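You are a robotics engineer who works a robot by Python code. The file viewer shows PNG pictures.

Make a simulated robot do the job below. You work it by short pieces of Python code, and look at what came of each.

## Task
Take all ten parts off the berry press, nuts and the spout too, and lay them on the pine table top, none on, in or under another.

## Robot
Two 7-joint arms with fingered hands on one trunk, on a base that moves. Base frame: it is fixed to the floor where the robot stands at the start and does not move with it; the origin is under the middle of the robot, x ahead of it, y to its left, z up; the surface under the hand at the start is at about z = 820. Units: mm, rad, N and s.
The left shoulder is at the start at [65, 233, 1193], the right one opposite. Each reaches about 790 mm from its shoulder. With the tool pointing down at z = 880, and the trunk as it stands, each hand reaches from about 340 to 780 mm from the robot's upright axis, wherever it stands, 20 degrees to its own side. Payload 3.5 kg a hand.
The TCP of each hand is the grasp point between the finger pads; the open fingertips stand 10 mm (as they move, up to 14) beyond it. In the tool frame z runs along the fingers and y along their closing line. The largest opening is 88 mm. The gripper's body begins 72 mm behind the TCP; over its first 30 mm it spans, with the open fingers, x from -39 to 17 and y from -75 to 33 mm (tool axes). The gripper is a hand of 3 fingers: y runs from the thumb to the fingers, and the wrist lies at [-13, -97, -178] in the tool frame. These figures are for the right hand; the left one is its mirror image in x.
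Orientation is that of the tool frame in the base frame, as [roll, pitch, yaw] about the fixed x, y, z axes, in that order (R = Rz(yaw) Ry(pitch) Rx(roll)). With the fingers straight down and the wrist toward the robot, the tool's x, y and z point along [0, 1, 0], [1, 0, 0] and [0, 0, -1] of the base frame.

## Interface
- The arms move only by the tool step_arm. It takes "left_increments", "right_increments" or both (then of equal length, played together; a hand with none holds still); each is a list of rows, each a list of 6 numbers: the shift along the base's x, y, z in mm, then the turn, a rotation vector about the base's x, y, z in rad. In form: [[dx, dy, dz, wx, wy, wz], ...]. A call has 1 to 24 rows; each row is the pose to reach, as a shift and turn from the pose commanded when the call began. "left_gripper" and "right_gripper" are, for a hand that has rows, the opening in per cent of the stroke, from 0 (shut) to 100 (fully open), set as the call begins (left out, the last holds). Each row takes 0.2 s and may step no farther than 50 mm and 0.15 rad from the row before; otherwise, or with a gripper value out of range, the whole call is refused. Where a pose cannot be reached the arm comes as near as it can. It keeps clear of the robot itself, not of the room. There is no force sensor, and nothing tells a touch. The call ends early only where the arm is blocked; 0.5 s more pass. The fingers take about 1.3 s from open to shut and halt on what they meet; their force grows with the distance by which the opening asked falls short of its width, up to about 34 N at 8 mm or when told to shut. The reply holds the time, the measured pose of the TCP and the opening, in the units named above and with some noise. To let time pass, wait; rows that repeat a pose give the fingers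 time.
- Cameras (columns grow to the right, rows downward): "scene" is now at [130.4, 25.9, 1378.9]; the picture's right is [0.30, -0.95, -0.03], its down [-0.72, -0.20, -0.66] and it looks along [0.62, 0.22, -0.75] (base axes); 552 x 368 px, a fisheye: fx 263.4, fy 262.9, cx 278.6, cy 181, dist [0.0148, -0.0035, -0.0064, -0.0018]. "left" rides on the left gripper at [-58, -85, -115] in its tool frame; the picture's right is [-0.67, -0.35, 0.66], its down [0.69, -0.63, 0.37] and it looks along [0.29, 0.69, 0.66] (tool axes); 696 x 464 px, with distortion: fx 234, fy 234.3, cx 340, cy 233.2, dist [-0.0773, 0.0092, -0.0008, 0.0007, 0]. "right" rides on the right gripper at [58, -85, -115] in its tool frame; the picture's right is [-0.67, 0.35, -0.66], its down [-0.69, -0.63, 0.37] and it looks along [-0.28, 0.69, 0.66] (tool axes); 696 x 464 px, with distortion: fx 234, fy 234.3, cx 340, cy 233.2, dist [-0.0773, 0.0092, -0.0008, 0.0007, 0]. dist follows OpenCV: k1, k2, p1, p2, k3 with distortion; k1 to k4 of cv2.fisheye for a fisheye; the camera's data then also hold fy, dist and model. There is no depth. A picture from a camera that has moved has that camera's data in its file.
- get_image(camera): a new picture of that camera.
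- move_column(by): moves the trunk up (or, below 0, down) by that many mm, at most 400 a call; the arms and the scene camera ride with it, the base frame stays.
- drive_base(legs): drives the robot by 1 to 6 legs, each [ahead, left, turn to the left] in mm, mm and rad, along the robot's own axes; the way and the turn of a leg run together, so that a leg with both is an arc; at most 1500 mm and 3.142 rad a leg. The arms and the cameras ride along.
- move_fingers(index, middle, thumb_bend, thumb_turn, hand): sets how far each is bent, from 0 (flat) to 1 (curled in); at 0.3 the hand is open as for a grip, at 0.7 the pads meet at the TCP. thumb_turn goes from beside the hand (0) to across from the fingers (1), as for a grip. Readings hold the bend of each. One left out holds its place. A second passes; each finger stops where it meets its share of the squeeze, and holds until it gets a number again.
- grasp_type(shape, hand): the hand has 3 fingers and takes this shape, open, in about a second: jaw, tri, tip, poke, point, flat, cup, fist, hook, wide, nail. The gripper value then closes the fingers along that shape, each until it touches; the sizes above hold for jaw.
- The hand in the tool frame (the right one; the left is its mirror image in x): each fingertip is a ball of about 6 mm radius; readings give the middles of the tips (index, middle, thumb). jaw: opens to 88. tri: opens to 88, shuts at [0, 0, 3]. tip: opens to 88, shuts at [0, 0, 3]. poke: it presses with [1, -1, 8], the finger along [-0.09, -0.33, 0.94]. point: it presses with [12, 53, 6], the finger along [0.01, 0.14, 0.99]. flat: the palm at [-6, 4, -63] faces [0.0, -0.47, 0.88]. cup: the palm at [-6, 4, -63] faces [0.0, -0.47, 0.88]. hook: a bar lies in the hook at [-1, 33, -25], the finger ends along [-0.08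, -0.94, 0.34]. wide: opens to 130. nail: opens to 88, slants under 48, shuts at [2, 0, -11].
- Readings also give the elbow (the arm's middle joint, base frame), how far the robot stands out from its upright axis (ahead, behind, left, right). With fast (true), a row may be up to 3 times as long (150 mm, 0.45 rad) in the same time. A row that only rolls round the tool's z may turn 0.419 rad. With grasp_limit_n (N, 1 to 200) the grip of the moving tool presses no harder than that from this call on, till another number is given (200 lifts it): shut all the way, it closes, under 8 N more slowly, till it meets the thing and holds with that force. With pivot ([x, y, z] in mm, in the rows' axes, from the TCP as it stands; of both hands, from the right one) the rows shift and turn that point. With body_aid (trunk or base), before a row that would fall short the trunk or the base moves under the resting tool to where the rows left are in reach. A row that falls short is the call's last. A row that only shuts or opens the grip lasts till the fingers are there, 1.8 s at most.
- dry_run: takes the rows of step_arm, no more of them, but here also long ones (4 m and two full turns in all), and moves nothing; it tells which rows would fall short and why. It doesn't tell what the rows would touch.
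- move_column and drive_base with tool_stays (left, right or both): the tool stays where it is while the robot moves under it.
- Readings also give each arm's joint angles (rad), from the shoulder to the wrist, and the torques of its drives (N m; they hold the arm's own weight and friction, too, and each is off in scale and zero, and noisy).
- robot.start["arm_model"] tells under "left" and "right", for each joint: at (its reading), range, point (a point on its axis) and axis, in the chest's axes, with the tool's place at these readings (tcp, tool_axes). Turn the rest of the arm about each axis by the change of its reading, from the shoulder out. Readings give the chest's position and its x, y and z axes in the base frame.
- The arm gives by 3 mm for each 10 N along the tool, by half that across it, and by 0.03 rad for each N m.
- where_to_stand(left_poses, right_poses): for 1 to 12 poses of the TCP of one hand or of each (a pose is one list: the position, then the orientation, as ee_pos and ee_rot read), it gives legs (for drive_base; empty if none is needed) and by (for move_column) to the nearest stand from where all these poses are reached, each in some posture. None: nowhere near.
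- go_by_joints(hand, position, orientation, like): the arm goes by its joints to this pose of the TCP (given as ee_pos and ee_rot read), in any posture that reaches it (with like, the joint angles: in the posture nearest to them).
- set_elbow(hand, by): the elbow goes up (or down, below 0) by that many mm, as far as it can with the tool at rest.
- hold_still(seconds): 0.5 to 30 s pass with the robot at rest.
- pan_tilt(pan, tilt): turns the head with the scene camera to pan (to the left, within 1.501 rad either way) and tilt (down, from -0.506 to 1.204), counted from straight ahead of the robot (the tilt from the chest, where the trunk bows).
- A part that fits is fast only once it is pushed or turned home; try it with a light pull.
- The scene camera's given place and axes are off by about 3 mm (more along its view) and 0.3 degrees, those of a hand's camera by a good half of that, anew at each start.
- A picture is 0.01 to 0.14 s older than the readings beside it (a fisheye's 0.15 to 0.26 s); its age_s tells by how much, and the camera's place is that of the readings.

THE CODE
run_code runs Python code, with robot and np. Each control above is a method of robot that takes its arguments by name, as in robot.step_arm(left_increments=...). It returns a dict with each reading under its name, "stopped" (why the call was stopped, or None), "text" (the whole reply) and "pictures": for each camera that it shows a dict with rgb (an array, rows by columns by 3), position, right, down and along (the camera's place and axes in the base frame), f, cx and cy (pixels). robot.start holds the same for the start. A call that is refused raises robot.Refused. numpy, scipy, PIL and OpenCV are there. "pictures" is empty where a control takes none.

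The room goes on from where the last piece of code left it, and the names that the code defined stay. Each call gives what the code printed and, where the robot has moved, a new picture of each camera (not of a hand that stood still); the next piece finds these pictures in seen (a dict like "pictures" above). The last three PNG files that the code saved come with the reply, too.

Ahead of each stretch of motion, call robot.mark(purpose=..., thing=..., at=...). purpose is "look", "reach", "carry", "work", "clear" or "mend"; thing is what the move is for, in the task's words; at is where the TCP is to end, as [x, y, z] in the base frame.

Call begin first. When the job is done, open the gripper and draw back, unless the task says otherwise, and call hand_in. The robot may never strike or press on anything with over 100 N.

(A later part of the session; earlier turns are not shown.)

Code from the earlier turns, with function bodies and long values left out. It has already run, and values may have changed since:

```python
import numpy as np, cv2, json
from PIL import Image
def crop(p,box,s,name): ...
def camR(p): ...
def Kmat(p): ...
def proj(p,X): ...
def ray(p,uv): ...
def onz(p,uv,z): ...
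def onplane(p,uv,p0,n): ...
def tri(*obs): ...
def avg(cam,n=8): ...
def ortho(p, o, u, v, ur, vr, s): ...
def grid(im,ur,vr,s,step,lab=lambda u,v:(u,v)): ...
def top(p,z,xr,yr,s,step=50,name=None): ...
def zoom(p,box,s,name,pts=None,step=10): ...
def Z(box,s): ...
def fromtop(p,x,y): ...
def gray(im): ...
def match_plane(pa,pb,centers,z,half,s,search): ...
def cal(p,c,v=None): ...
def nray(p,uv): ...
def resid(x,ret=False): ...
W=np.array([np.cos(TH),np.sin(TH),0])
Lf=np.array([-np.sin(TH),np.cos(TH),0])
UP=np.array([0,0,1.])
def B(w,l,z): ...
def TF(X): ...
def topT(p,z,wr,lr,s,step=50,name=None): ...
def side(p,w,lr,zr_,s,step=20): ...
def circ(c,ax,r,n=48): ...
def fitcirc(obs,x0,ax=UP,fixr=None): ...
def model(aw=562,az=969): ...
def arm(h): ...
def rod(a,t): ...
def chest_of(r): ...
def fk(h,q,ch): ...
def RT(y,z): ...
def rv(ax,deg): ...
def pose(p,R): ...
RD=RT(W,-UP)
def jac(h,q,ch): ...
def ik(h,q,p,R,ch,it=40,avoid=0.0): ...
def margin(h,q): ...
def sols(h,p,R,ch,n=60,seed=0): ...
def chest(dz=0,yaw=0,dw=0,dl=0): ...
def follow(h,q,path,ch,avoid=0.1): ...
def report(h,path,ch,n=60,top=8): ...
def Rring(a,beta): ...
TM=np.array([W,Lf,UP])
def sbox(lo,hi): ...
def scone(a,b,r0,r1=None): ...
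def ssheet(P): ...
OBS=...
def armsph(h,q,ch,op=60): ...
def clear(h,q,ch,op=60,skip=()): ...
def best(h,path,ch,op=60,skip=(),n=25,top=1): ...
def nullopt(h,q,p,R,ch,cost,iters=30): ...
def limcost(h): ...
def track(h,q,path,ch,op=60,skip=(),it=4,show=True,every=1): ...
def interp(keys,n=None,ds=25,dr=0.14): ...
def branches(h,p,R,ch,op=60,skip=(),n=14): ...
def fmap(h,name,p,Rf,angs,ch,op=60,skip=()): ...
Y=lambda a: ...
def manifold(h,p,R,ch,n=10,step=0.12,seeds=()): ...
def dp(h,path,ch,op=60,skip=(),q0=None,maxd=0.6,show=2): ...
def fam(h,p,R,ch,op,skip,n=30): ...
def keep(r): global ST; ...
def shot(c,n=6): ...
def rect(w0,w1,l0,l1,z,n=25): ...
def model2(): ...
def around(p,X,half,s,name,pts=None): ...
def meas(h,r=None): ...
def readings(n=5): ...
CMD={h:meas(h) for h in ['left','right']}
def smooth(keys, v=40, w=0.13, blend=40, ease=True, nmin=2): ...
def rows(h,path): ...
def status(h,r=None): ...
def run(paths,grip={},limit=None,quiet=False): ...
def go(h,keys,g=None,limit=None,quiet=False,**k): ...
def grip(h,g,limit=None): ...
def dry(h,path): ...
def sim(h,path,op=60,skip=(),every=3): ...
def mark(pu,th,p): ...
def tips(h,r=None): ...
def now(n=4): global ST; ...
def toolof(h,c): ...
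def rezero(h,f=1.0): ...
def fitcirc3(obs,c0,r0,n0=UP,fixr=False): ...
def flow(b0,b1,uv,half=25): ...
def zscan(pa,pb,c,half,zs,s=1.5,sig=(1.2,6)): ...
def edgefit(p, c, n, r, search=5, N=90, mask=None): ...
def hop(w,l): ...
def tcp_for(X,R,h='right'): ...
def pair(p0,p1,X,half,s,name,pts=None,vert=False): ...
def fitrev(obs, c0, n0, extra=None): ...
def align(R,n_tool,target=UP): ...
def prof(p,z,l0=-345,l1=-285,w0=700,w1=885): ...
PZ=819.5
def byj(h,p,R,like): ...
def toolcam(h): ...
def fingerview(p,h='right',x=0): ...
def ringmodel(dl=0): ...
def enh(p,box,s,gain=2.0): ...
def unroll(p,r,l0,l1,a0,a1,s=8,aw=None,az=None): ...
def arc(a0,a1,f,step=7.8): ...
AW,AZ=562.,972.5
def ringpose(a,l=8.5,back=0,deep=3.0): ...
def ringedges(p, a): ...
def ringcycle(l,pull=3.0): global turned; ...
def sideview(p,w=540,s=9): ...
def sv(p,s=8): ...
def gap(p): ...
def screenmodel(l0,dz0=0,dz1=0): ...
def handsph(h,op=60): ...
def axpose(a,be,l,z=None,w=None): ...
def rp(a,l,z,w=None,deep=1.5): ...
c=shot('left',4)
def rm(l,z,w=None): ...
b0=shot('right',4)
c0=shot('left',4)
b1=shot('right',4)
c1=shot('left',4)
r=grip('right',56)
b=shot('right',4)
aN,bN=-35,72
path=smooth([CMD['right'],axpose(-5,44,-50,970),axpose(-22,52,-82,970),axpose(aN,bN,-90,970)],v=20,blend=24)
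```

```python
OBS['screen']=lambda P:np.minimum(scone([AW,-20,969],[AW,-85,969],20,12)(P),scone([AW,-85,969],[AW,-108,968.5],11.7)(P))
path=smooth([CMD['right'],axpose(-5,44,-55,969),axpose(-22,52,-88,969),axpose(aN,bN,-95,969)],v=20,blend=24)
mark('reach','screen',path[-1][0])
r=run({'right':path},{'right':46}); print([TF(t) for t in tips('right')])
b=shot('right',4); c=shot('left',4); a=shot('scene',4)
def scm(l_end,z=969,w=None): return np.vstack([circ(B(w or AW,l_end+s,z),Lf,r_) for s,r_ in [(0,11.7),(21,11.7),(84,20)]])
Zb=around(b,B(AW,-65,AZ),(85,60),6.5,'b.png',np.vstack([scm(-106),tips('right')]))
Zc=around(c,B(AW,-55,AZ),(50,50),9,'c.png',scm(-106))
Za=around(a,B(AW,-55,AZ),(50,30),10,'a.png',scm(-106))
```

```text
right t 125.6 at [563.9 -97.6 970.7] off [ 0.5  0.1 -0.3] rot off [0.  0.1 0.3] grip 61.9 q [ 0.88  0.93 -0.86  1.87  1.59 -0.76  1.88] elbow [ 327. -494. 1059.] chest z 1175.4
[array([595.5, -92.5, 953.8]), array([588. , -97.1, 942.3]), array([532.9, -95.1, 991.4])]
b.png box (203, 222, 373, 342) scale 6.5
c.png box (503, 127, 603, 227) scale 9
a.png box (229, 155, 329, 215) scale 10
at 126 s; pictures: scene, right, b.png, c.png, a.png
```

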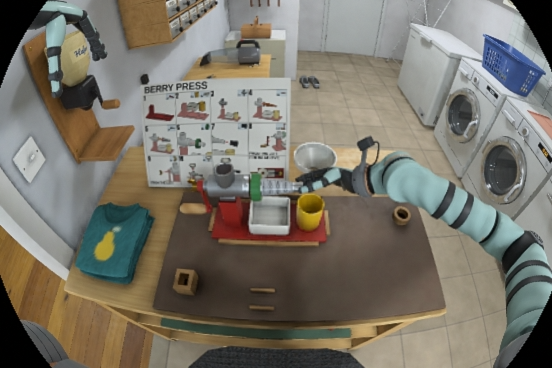

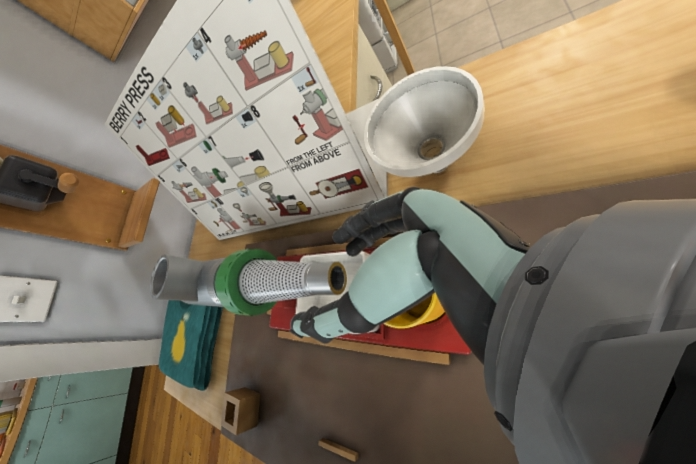

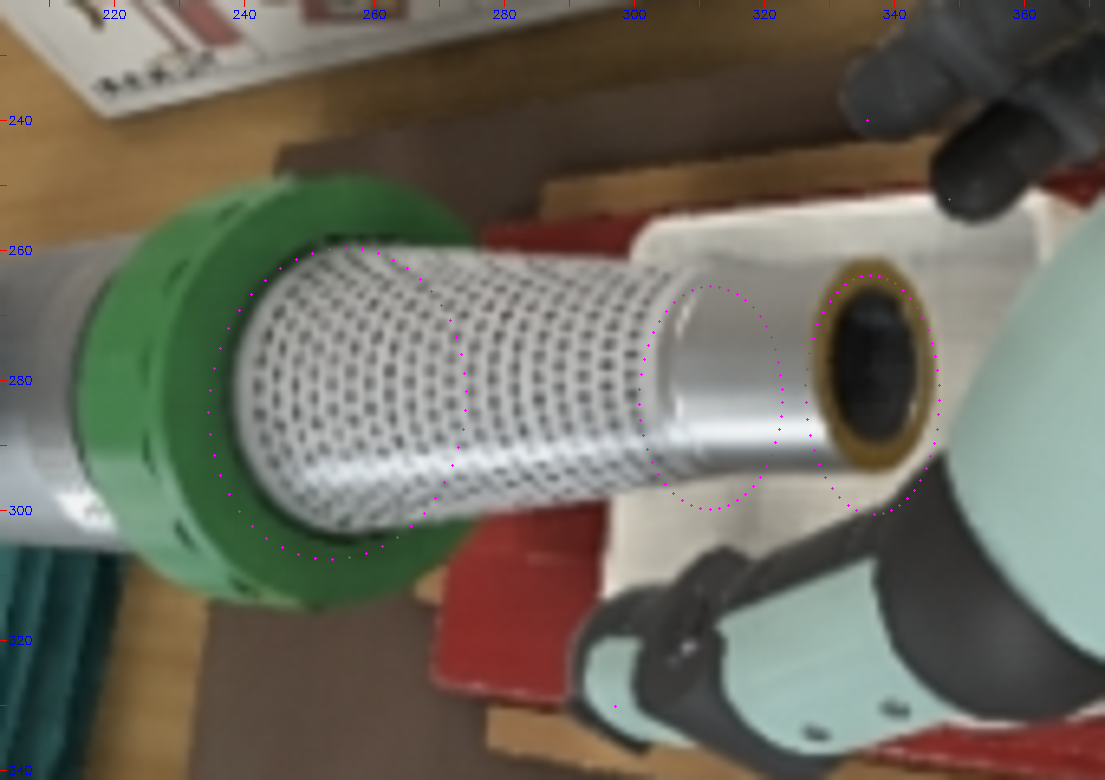

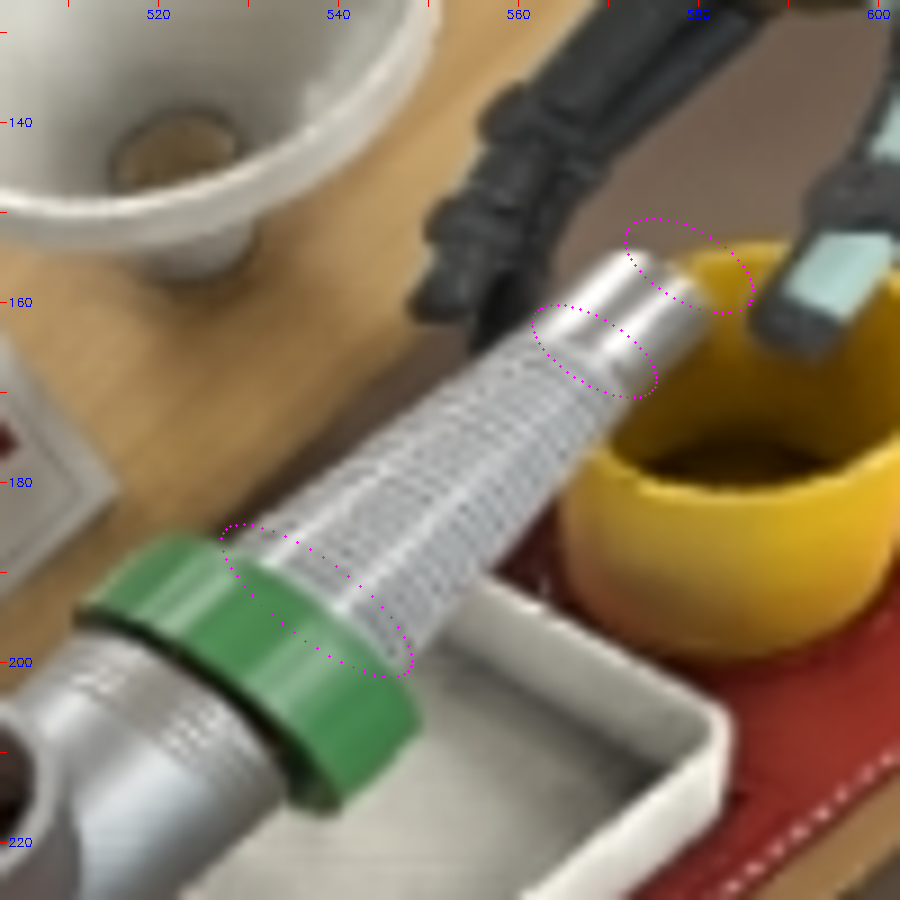

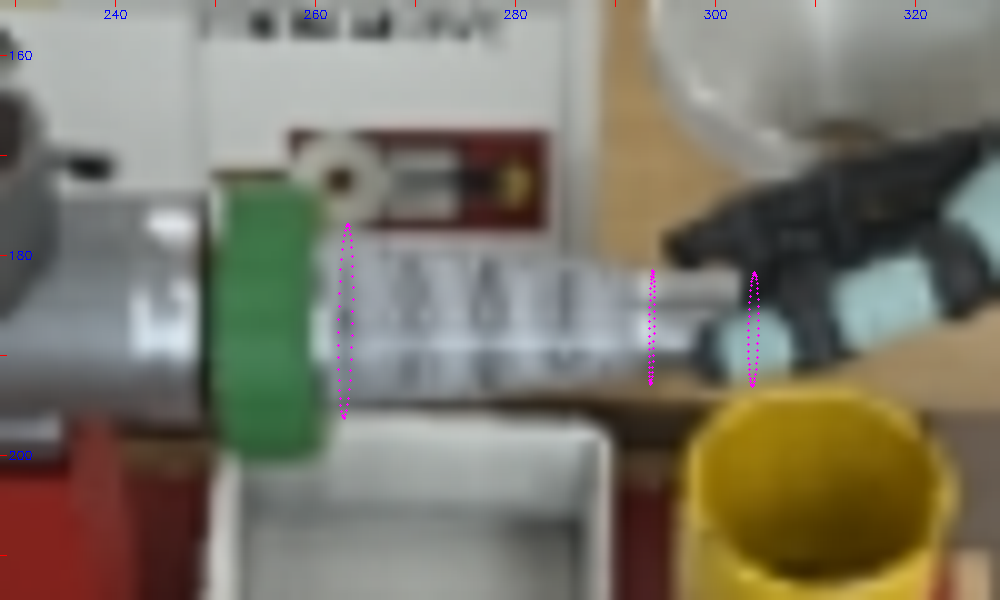

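```python
X,e=tri((b,Zb(874,365)),(c,Zc(668,280))); print(TF(X),e)
X2,e=tri((b,Zb(874,365)),(a,Za(738,325))); print(TF(X2),e)
ob=[(b,0,10.8,[Zb(*x) for x in [(872,258),(835,280),(813,360),(830,440),(875,473),(918,445),(937,370),(918,290)]])]
for rr in (10.5,11,11.5):
    print(rr,fitcirc3([(b,ob[0][3])],X,rr,Lf,fixr=True)[0]@TM.T)
print(TF(toolof('right',b)[0]),TF(meas('right')[0]))
```

```text
[ 564.5 -103.9  966. ] [1.1, 0.5]
[ 565.3 -103.4  966.1] [0.3, 0.1]
10.5 [ 564.65969832 -106.9596357   970.28793376]
11 [ 565.44067354 -102.86233541  964.34133106]
11.5 [566.22164883 -98.76503463 958.39472766]
[565.6 -99.7 970.8] [563.9 -97.6 970.7]
at 126 s; pictures: none, as the robot has not moved
```

```python
def np_(l,z=966.5): return axpose(aN,bN,l,z,563)
run({'right':[np_(-93,967.5),np_(-91.5)]},quiet=True)
r=grip('right',0,limit=30); print(r['right_fingertips'],[TF(t) for t in tips('right')])
mark('work','screen',np_(-185)[0])
r=go('right',[np_(-110,968.5),np_(-130,970)],v=10,blend=10)
b=shot('right',4); c=shot('left',4); a=shot('scene',4)
print(r['right_fingertips'],r['right_joint torques'])
Zb=around(b,B(AW,-65,AZ),(95,60),6,'b.png')
Zc=around(c,B(AW,-55,AZ),(55,55),9,'c.png')
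Za=around(a,B(AW,-55,AZ),(55,30),10,'a.png')
```

```text
right t 129.0 at [564.  -94.4 970.2] off [-0.4 -0.2  1.7] rot off [0.  0.  0.1] grip 8.6 q [ 0.88  0.92 -0.87  1.87  1.57 -0.76  1.89] elbow [ 330. -492. 1056.] chest z 1175.4
[[4.9, 8.6, 3.6], [-10.4, 10.2, 3.3], [0.9, -16.1, 3.7]] [array([573.1, -89.4, 968.2]), array([566.1, -94.4, 955.4]), array([550.6, -90.6, 979.2])]
right t 130.5 at [ 565.8 -133.2  971.8] off [ 1.4 -0.5 -0.2] rot off [-0.  -0.   0.1] grip 7.8 q [ 0.83  1.01 -0.82  1.87  1.72 -0.75  1.74] elbow [ 310. -515. 1069.] chest z 1175.4
[[4.9, 8.6, 3.6], [-10.4, 10.2, 3.3], [0.9, -16.1, 3.7]] [10.56, 5.66, 6.9, 2.46, 0.14, 0.63, -0.1]
b.png box (163, 222, 353, 342) scale 6
c.png box (498, 122, 608, 232) scale 9
a.png box (223, 155, 333, 215) scale 10
at 131 s; pictures: scene, right, b.png, c.png, a.png
```

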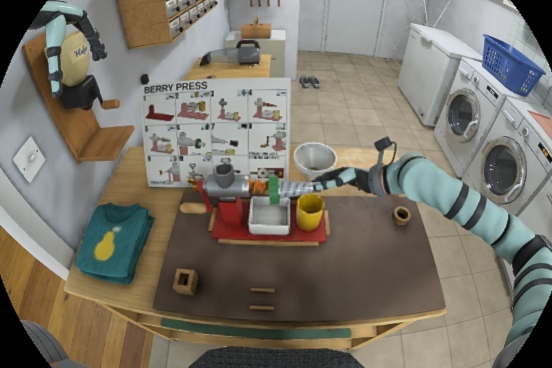

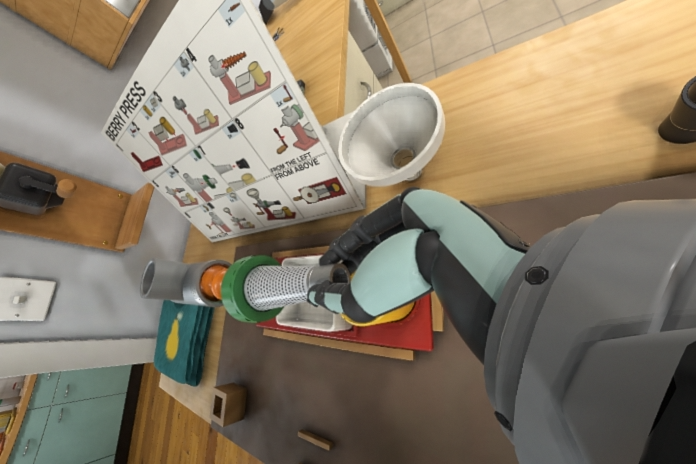

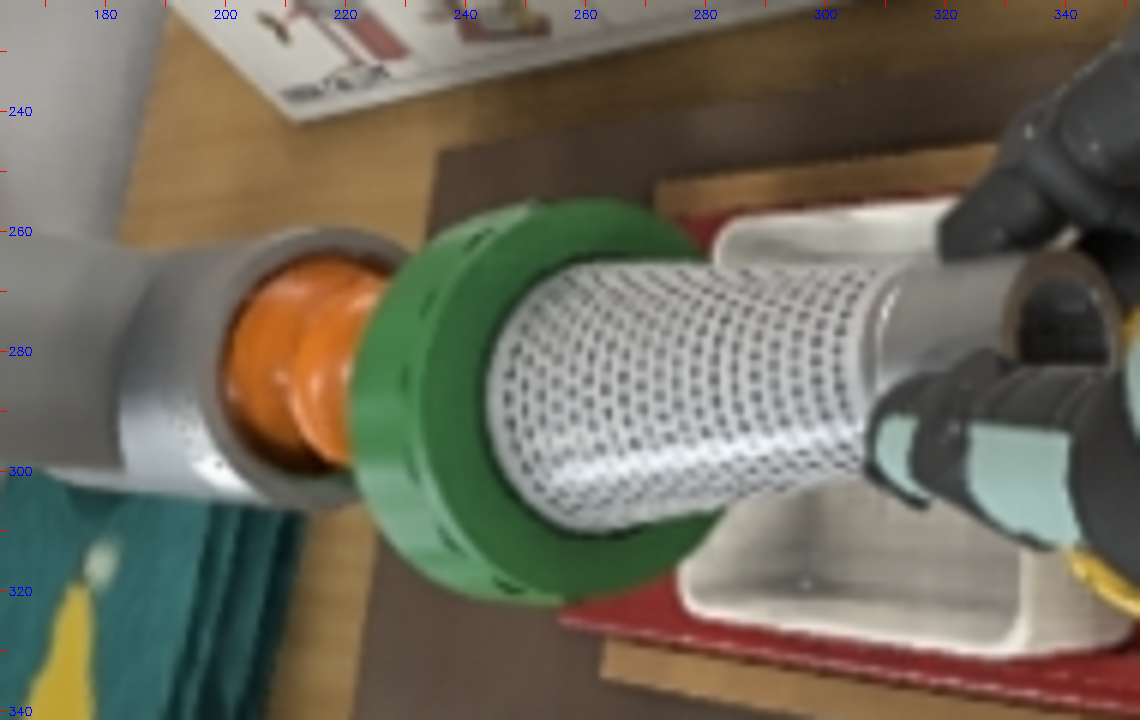

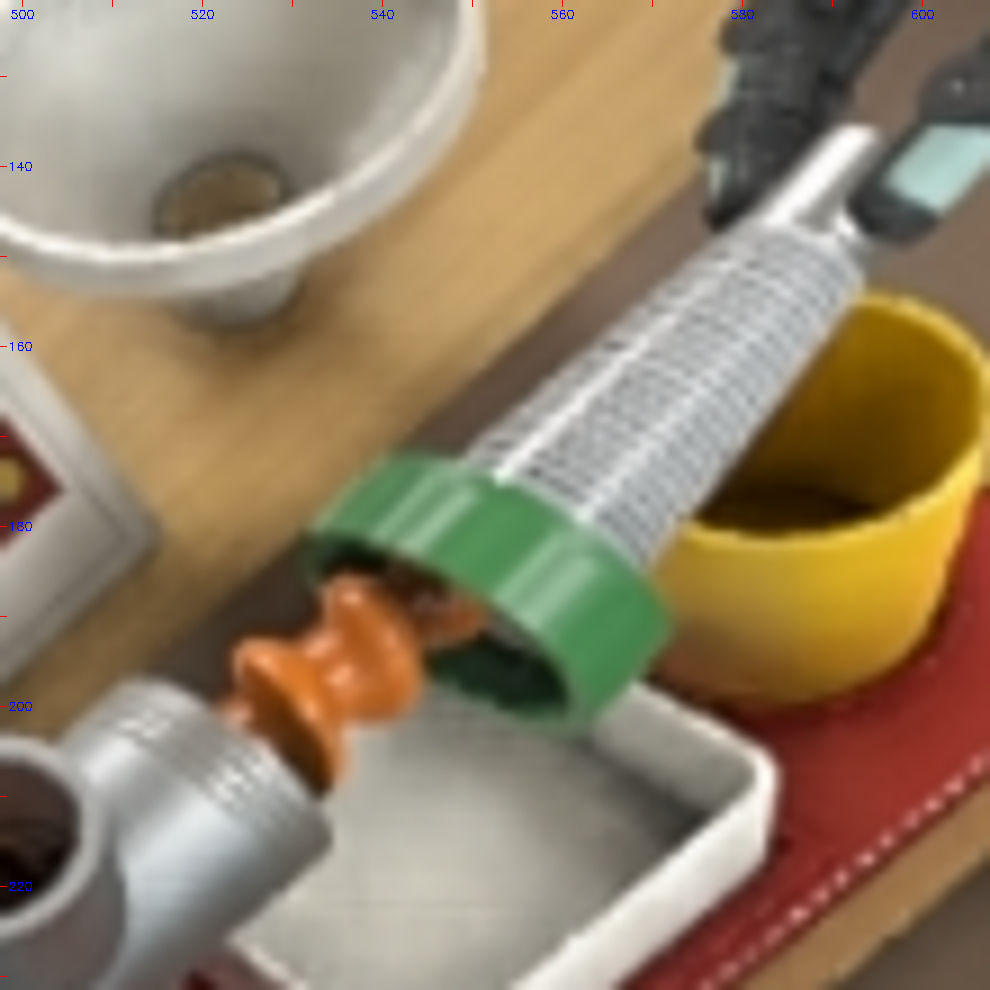

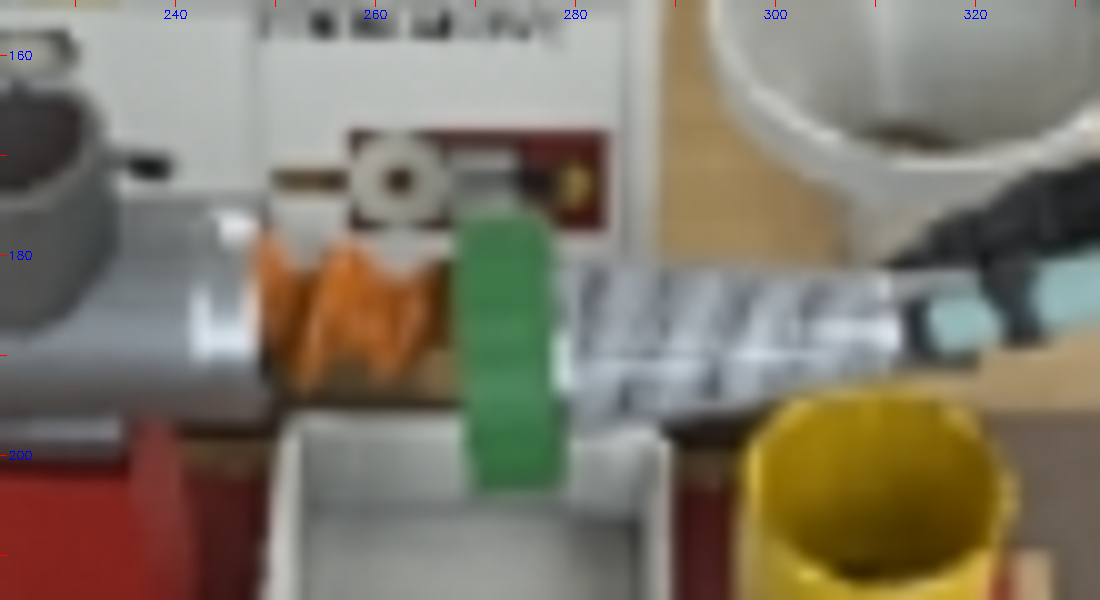

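```python
p,R=meas('right')
ob=[(b,0,10.8,[Zb(*x) for x in [(1060,248),(1020,268),(1000,325),(1100,270),(1120,330)]]),
    (b,-21,11.0,[Zb(*x) for x in [(905,268),(880,300),(867,350)]]),
    (b,-84,19.7,[Zb(*x) for x in [(590,260),(530,290),(492,360),(487,410),(505,480),(550,522),(595,532)]])]
e0,n0,e=fitrev(ob,B(563,-142,970),-Lf); print(TF(e0),TM@n0,e)
pt,Rt_=toolof('right',b); nS=Rt_.T@n0; eS=Rt_.T@(e0-pt); print(nS,eS)
SP=B(767,-297,PZ)
Rp=align(Y(25),nS); pp=SP+UP*95-Rp@eS; print(TF(pp))
pc,Rc=CMD['right']
path=smooth([CMD['right'],(pc-52*Lf+4*UP,Rc),(B(600,-255,1010),Rring(-20,45)),(pp+UP*75-W*30,Rp),(pp+UP*28,Rp)],v=30,blend=40)
OBS['auger']=scone([AW,10,AZ],[AW,-75,AZ],17,9); del OBS['screen'],OBS['ring']
Q=sim('right',path,22,(),3)
def heldclear(path,pts,rad,skip=()):
    out=[]
    for i,(p,R) in enumerate(path):
        P=(p+np.array(pts)@R.T)@TM.T
        out.append(min((round(float((f(P)-rad).min())),k,i) for k,f in OBS.items() if k not in skip))
    return out
ringpts=circ(eS-95*nS,nS,24,16)
print(heldclear(path,ringpts,12,('auger',)))
def lowring(X,psi,be=45,h=13): 
    R=rv(UP,psi)@rv(W,-(90-be))@RD; return tcp_for(X+UP*h,R),R
print(TM@lowring(SP,65)[1][:,2])
OBS['screen']=lambda P:np.minimum(scone([767,-297,PZ],[767,-297,PZ+74],21,12)(P),scone([767,-297,PZ+74],[767,-297,PZ+96],11)(P))
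ch=chest_of(ST)
for psi in (45,65):
    g=lowring(SP,psi); pl=lowring(B(692,-320,PZ),45)
    pa=interp([(pp,Rp),(g[0]+UP*70,g[1]),g,(g[0]+UP*110,g[1]),(pl[0]+UP*110,pl[1]),pl])
    Q2_,E=follow('right',Q[-1],pa,ch); print(psi,E.max(),min(margin('right',q).min() for q in Q2_),Q2_[-1].round(2),sorted(set(c_ for q in Q2_[5:] for c_ in clear('right',q,ch,72)[:3]))[:8], min(fk('right',q,ch)[2][3][2] for q in Q2_))
```

```text
[ 564.3 -140.7  964.4] [ 0.0604084  -0.996787    0.05259763] 0.48732254380974566
[-0.2346916   0.02244856 -0.97181064] [-7.34969023  3.23388647 -3.13810702]
[ 761.4 -292.5  909.7]
[ 564. -147.  973.] [ 0.82  1.03 -0.81  1.86  1.77 -0.76  1.69] m0.65  [ 305. -522. 1068.] [(30, 'cup', 6), (62, 'auger', 0)]
[ 580. -215.  991.] [ 0.85  1.15 -0.74  1.79  1.98 -0.95  1.44] m0.73  [ 296. -542. 1102.] [(82, 'cup', 5), (95, 'hopper', 6)]
[ 607. -256. 1008.] [ 0.99  1.17 -0.75  1.69  1.97 -1.17  1.26] m0.83  [ 313. -537. 1130.] [(115, 'hopper', 5), (134, 'cup', 10)]
[ 647. -268. 1001.] [ 1.12  1.07 -0.81  1.56  1.81 -1.29  1.07] m0.96  [ 344. -511. 1136.] [(103, 'hopper', 0), (149, 'cup', 10)]
[ 687. -280.  993.] [ 1.2   0.98 -0.86  1.45  1.61 -1.33  0.84] m1.06  [ 368. -485. 1137.] [(95, 'hopper', 0), (145, 'spout', 5)]
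[ 728. -291.  983.] [ 1.24  0.89 -0.91  1.35  1.37 -1.27  0.59] m1.16  [ 384. -461. 1133.] [(94, 'hopper', 0), (131, 'spout', 10)]
[ 761. -292.  938.] [ 1.23  0.76 -0.94  1.12  1.28 -1.12  0.41] m1.08  [ 397. -430. 1113.] [(69, 'hopper', 0), (103, 'spout', 10)]
least (30, 'cup', 6)
[(28, 'cup', 0), (11, 'cup', 1), (10, 'cup', 2), (9, 'cup', 3), (10, 'cup', 4), (25, 'cup', 5), (39, 'cup', 6), (44, 'hopper', 7), (35, 'hopper', 8), (28, 'hopper', 9), (23, 'hopper', 10), (20, 'hopper', 11), (20, 'hopper', 12), (22, 'hopper', 13), (28, 'hopper', 14), (40, 'hopper', 15), (40, 'table', 16), (23, 'table', 17), (16, 'table', 18)]
[ 0.64085638 -0.29883624 -0.70710678]
45 4.492447164121202e-05 0.7536700246811245 [ 0.89  0.88 -1.07  1.56  0.43 -0.93  0.5 ] [(2, 'table', 0), (2, 'table', 10), (8, 'hopper', 15), (12, 'screen', 22), (14, 'screen', 22), (15, 'screen', 22), (16, 'hopper', 4), (16, 'screen', 5)] 1046.7259075778936
65 6.262414089673208e-05 0.7565009809165653 [ 0.83  0.85 -0.97  1.55  0.44 -0.94  0.42] [(2, 'table', 0), (2, 'table', 10), (12, 'ringholder', 20), (12, 'screen', 22), (14, 'screen', 22), (15, 'hopper', 4), (15, 'screen', 22), (16, 'screen', 5)] 1031.9741868109063
at 131 s; pictures: none, as the robot has not moved
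```

```python
pp=SP+UP*88-Rp@np.array([-1.5,-2.5,3.5])
path=smooth([CMD['right'],(pc-50*Lf+6*UP,Rc),(B(590,-270,1025),Rring(-20,45)),(pp+UP*85-W*35-Lf*8,Rp),(pp+UP*32,Rp)],v=28,w=0.11,blend=40)
print(heldclear(path,ringpts,12,('auger','screen')))
mark('carry','screen and ring nut',pp)
r=run({'right':path}); print(r['right_fingertips'],r['right_joint torques'])
b=shot('right',4); c=shot('left',4); a=shot('scene',4)
X=meas('right')[0]-45*UP
Zb=around(b,X,(85,60),6.5,'b.png')
Zc=around(c,X,(35,40),12,'c.png')
Za=around(a,X,(25,30),15,'a.png')
```

```text
[(30, 'cup', 0), (13, 'cup', 1), (14, 'cup', 2), (16, 'cup', 3), (18, 'cup', 4), (29, 'cup', 5), (46, 'cup', 6), (58, 'cup', 7), (62, 'hopper', 8), (54, 'hopper', 9), (47, 'hopper', 10), (42, 'hopper', 11), (37, 'hopper', 12), (35, 'hopper', 13), (33, 'hopper', 14), (34, 'hopper', 15), (37, 'hopper', 16), (42, 'hopper', 17), (48, 'hopper', 18), (43, 'table', 19), (28, 'table', 20), (21, 'table', 21)]
right t 135.3 at [ 767.5 -294.6  942.3] off [-0.8 -0.7 -0.3] rot off [-0.2  0.1  0.1] grip 8.0 q [ 1.24  0.76 -0.91  1.09  1.3  -1.13  0.38] elbow [ 396. -429. 1113.] chest z 1174.9
[[5.0, 9.5, 3.2], [-10.4, 10.2, 3.3], [0.3, -15.7, 2.5]] [15.23, 5.53, 5.83, 2.19, -0.19, 0.44, 0.0]
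b.png box (197, 222, 367, 342) scale 6.5
c.png box (518, 35, 588, 115) scale 12
a.png box (338, 120, 388, 180) scale 15
at 135 s; pictures: scene, right, b.png, c.png, a.png
```

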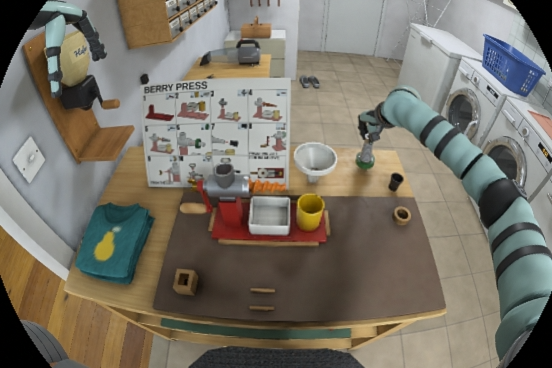

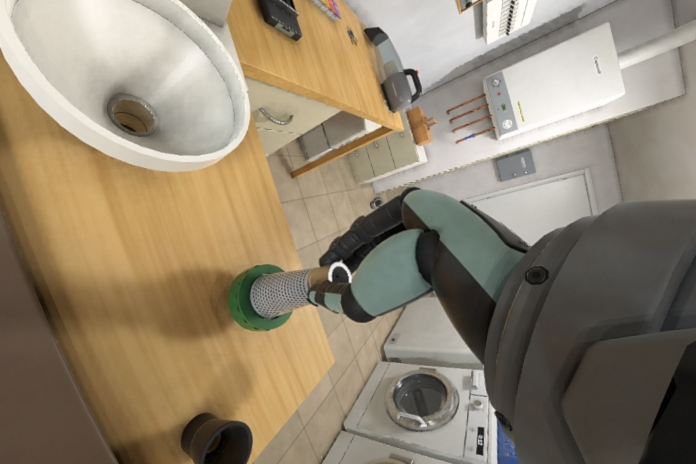

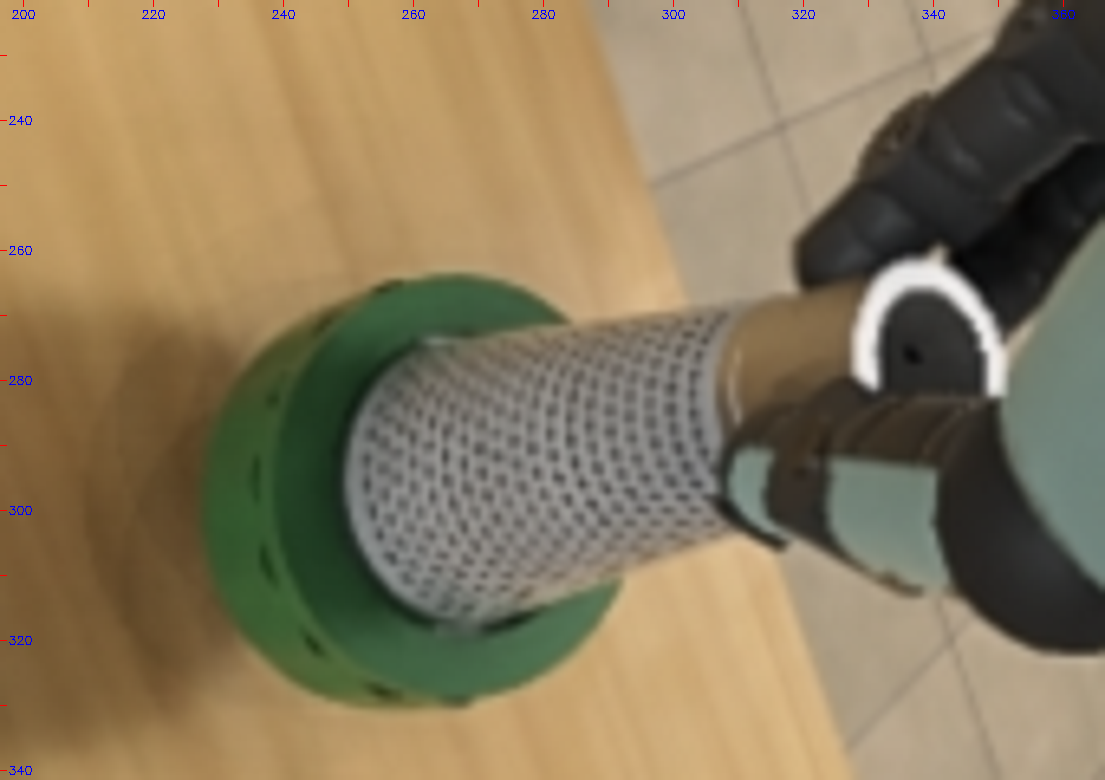

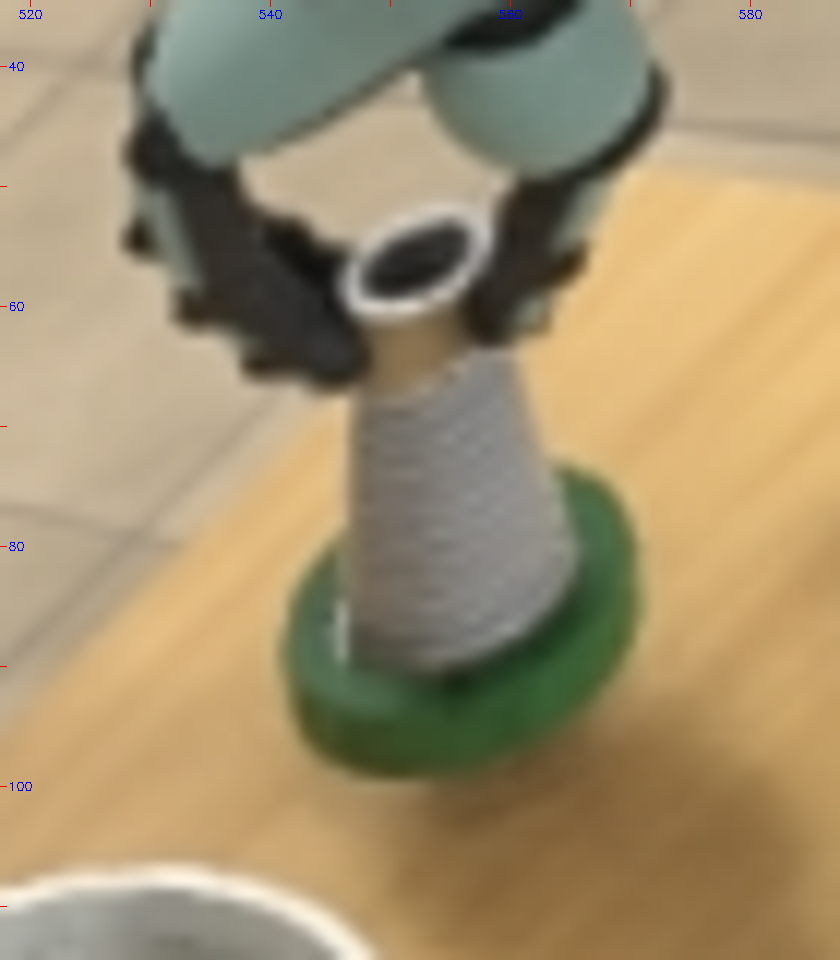

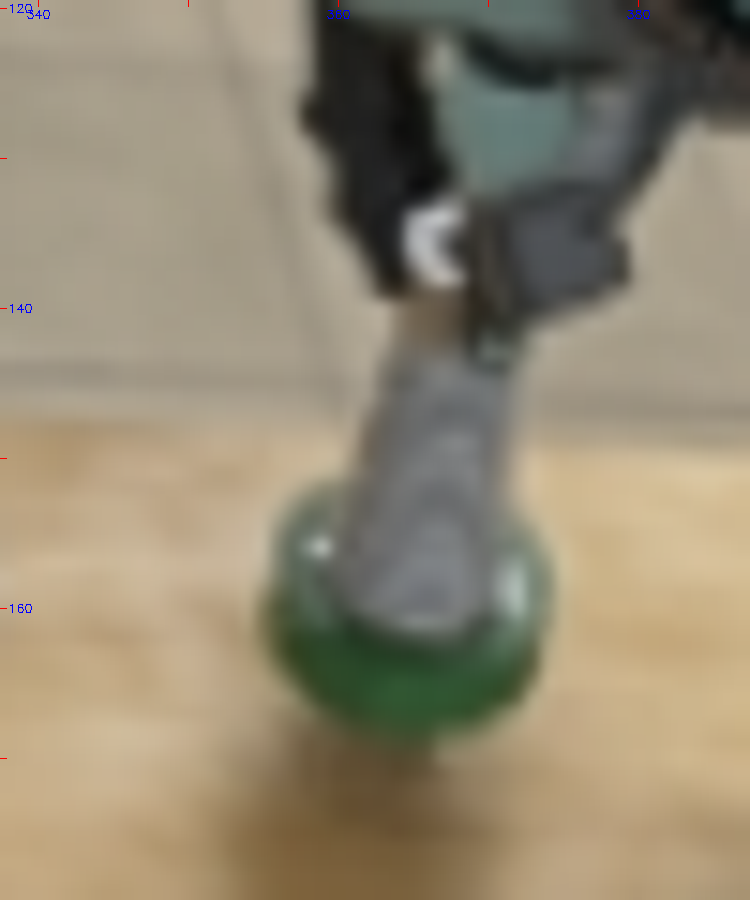

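```python
import inspect
a=shot('scene',8); b=shot('right',8); c=shot('left',8)
p,R=meas('right')
Xc=p-UP*60
Za=around(a,Xc,45,12,'a.png'); Zb=around(b,Xc,(130,110),4,'b.png'); Zc=around(c,Xc,45,12,'c.png')
print(TF(p),nS,R@nS, TM@(R@nS))
print(TF(b['position']),TF(c['position']),TF(a['position']))
```

```text
a.png box (317, 109, 407, 199) scale 12
b.png box (140, 173, 400, 393) scale 4
c.png box (509, 36, 599, 126) scale 12
[ 767.5 -294.6  942.3] [-0.2346916   0.02244856 -0.97181064] [4.86482971e-04 3.17562868e-03 9.99994839e-01] [0.00131809 0.00292983 0.99999484]
[ 652.7 -256.5 1039.6] [ 380.5  139.  1406.8] [ 207.9  -61.  1378.6]
at 135 s; pictures: a.png, b.png, c.png
```

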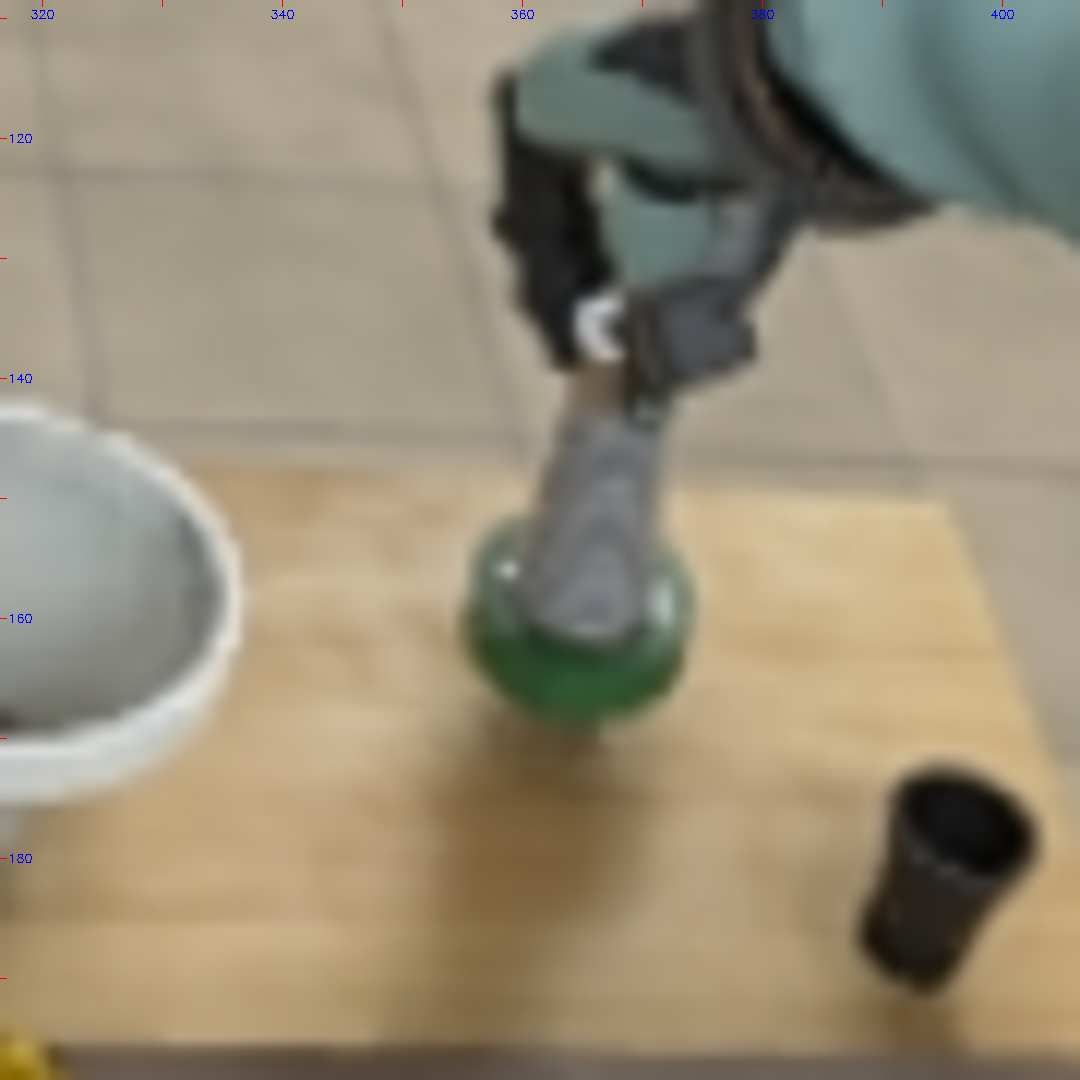

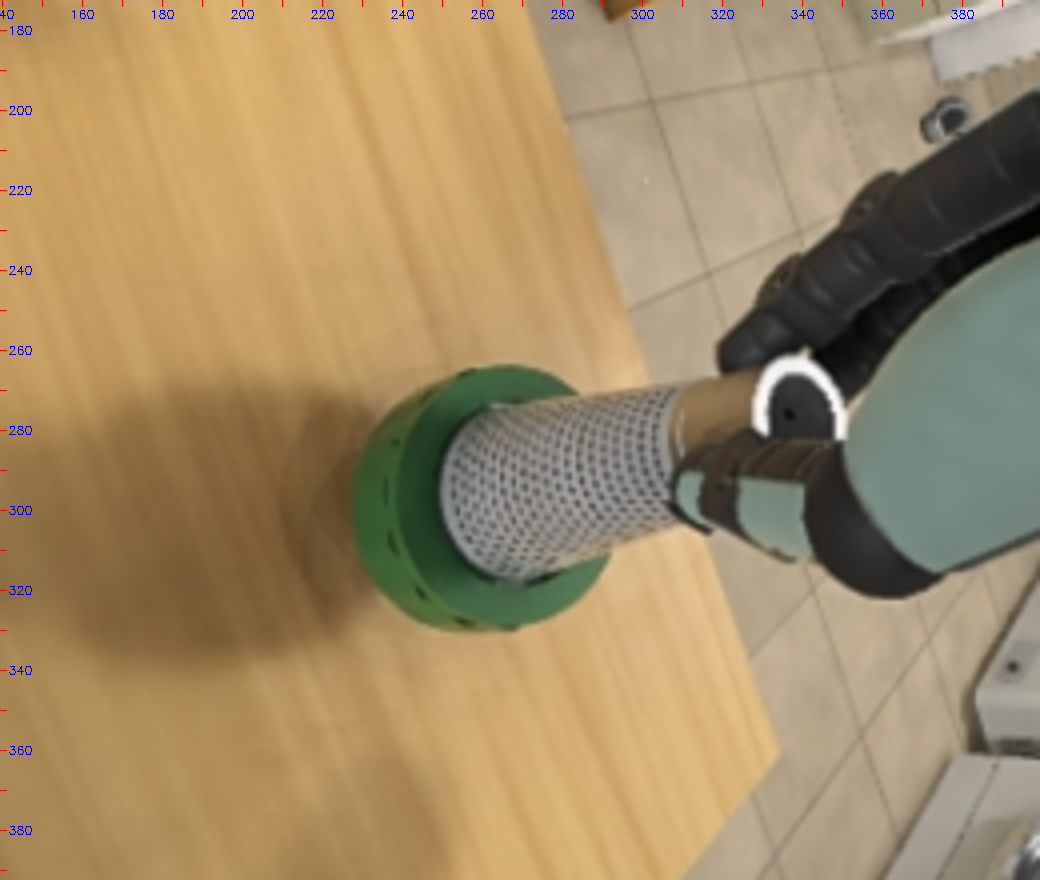

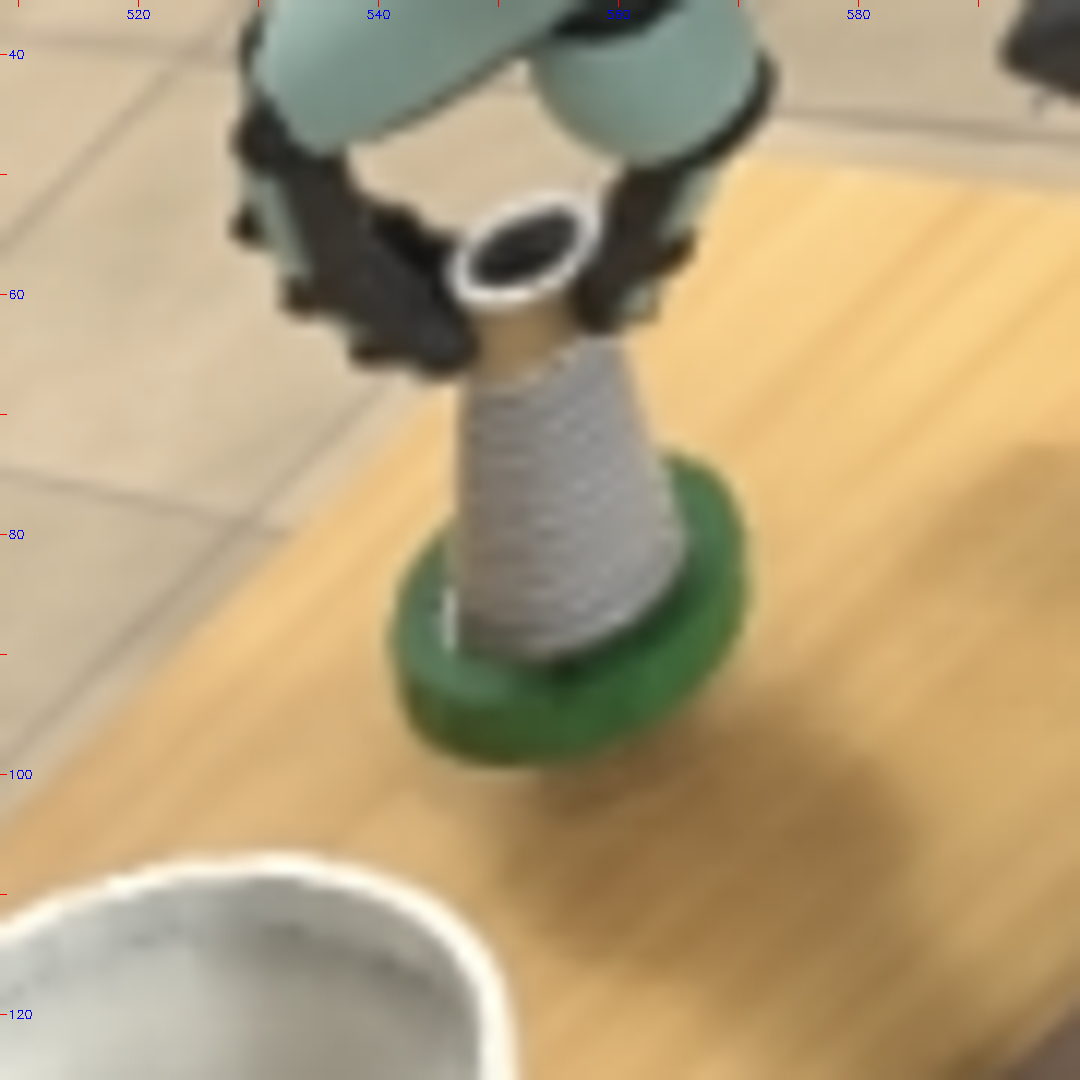

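```python
nb=[Zb(*x) for x in [(752,408),(762,375),(795,355),(826,370),(843,405),(847,432)]]
nc=[Zc(*x) for x in [(448,275),(470,235),(515,207),(565,192),(600,215),(585,260),(540,295),(485,308)]]
rb=[Zb(*x) for x in [(398,490),(410,435),(450,387),(505,365),(550,378),(575,399),(608,560),(575,605),(525,627),(465,612),(420,565)]]
rc=[Zc(*x) for x in [(392,630),(410,575),(450,525),(675,455),(720,478),(735,530),(420,685),(480,700)]]
cb=[Zb(*x) for x in [(441,490),(450,445),(475,415),(455,535),(485,570),(520,583)]]
cc=[Zc(*x) for x in [(460,650),(520,660),(580,648),(640,612),(685,550)]]
c1=fitcirc3([(b,nb),(c,nc)],p+UP*8,10.8); print(TF(c1[0]),TM@c1[1],c1[2:])
c2=fitcirc3([(b,rb),(c,rc)],p-UP*80,28.5); print(TF(c2[0]),TM@c2[1],c2[2:])
c3=fitcirc3([(b,cb),(c,cc)],p-UP*80,19.5); print(TF(c3[0]),TM@c3[1],c3[2:])
for cc_ in (c2,c3):
    n=c1[0]-cc_[0]; print(np.linalg.norm(n),np.degrees(TM@n/np.linalg.norm(n)))
x,n,e=fitrev([(b,0,10.8,nb),(c,0,10.8,nc),(b,-np.linalg.norm(c1[0]-c3[0]),c3[2],cb),(c,-np.linalg.norm(c1[0]-c3[0]),c3[2],cc)],c1[0],UP); print(TF(x),np.degrees(TM@n),e)
pts=np.vstack([circ(c1[0],c1[1],c1[2],24),circ(c2[0],c2[1],c2[2],36),circ(c3[0],c3[1],c3[2],36)])
around(a,Xc,45,12,'a.png',pts); around(b,Xc,(130,110),4,'b.png',pts); around(c,Xc,45,12,'c.png',pts)
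```

```text
[ 771.9 -298.1  947.3] [-0.14816349  0.02806168  0.98856468] (np.float64(11.166887147338345), np.float64(0.5638574901778541))
[ 779.2 -309.1  858.6] [0.01364355 0.12394808 0.9921949 ] (np.float64(29.04236154204766), np.float64(0.35431129099114284))
[ 779.7 -308.   867.8] [-0.30620441  0.44132737  0.84348622] (np.float64(22.179247230772717), np.float64(0.2778875219481023))
89.67313272368425 [-4.61784501  7.0558192  56.67183845]
80.42845697188362 [-5.550921    7.04667627 56.58920374]
[ 771.4 -297.3  948.1] [-4.55168426  6.44399644 56.7500082 ] 0.7806304337012334
a.png box (317, 109, 407, 199) scale 12
b.png box (140, 173, 400, 393) scale 4
c.png box (509, 36, 599, 126) scale 12
at 135 s; pictures: a.png, b.png, c.png
```

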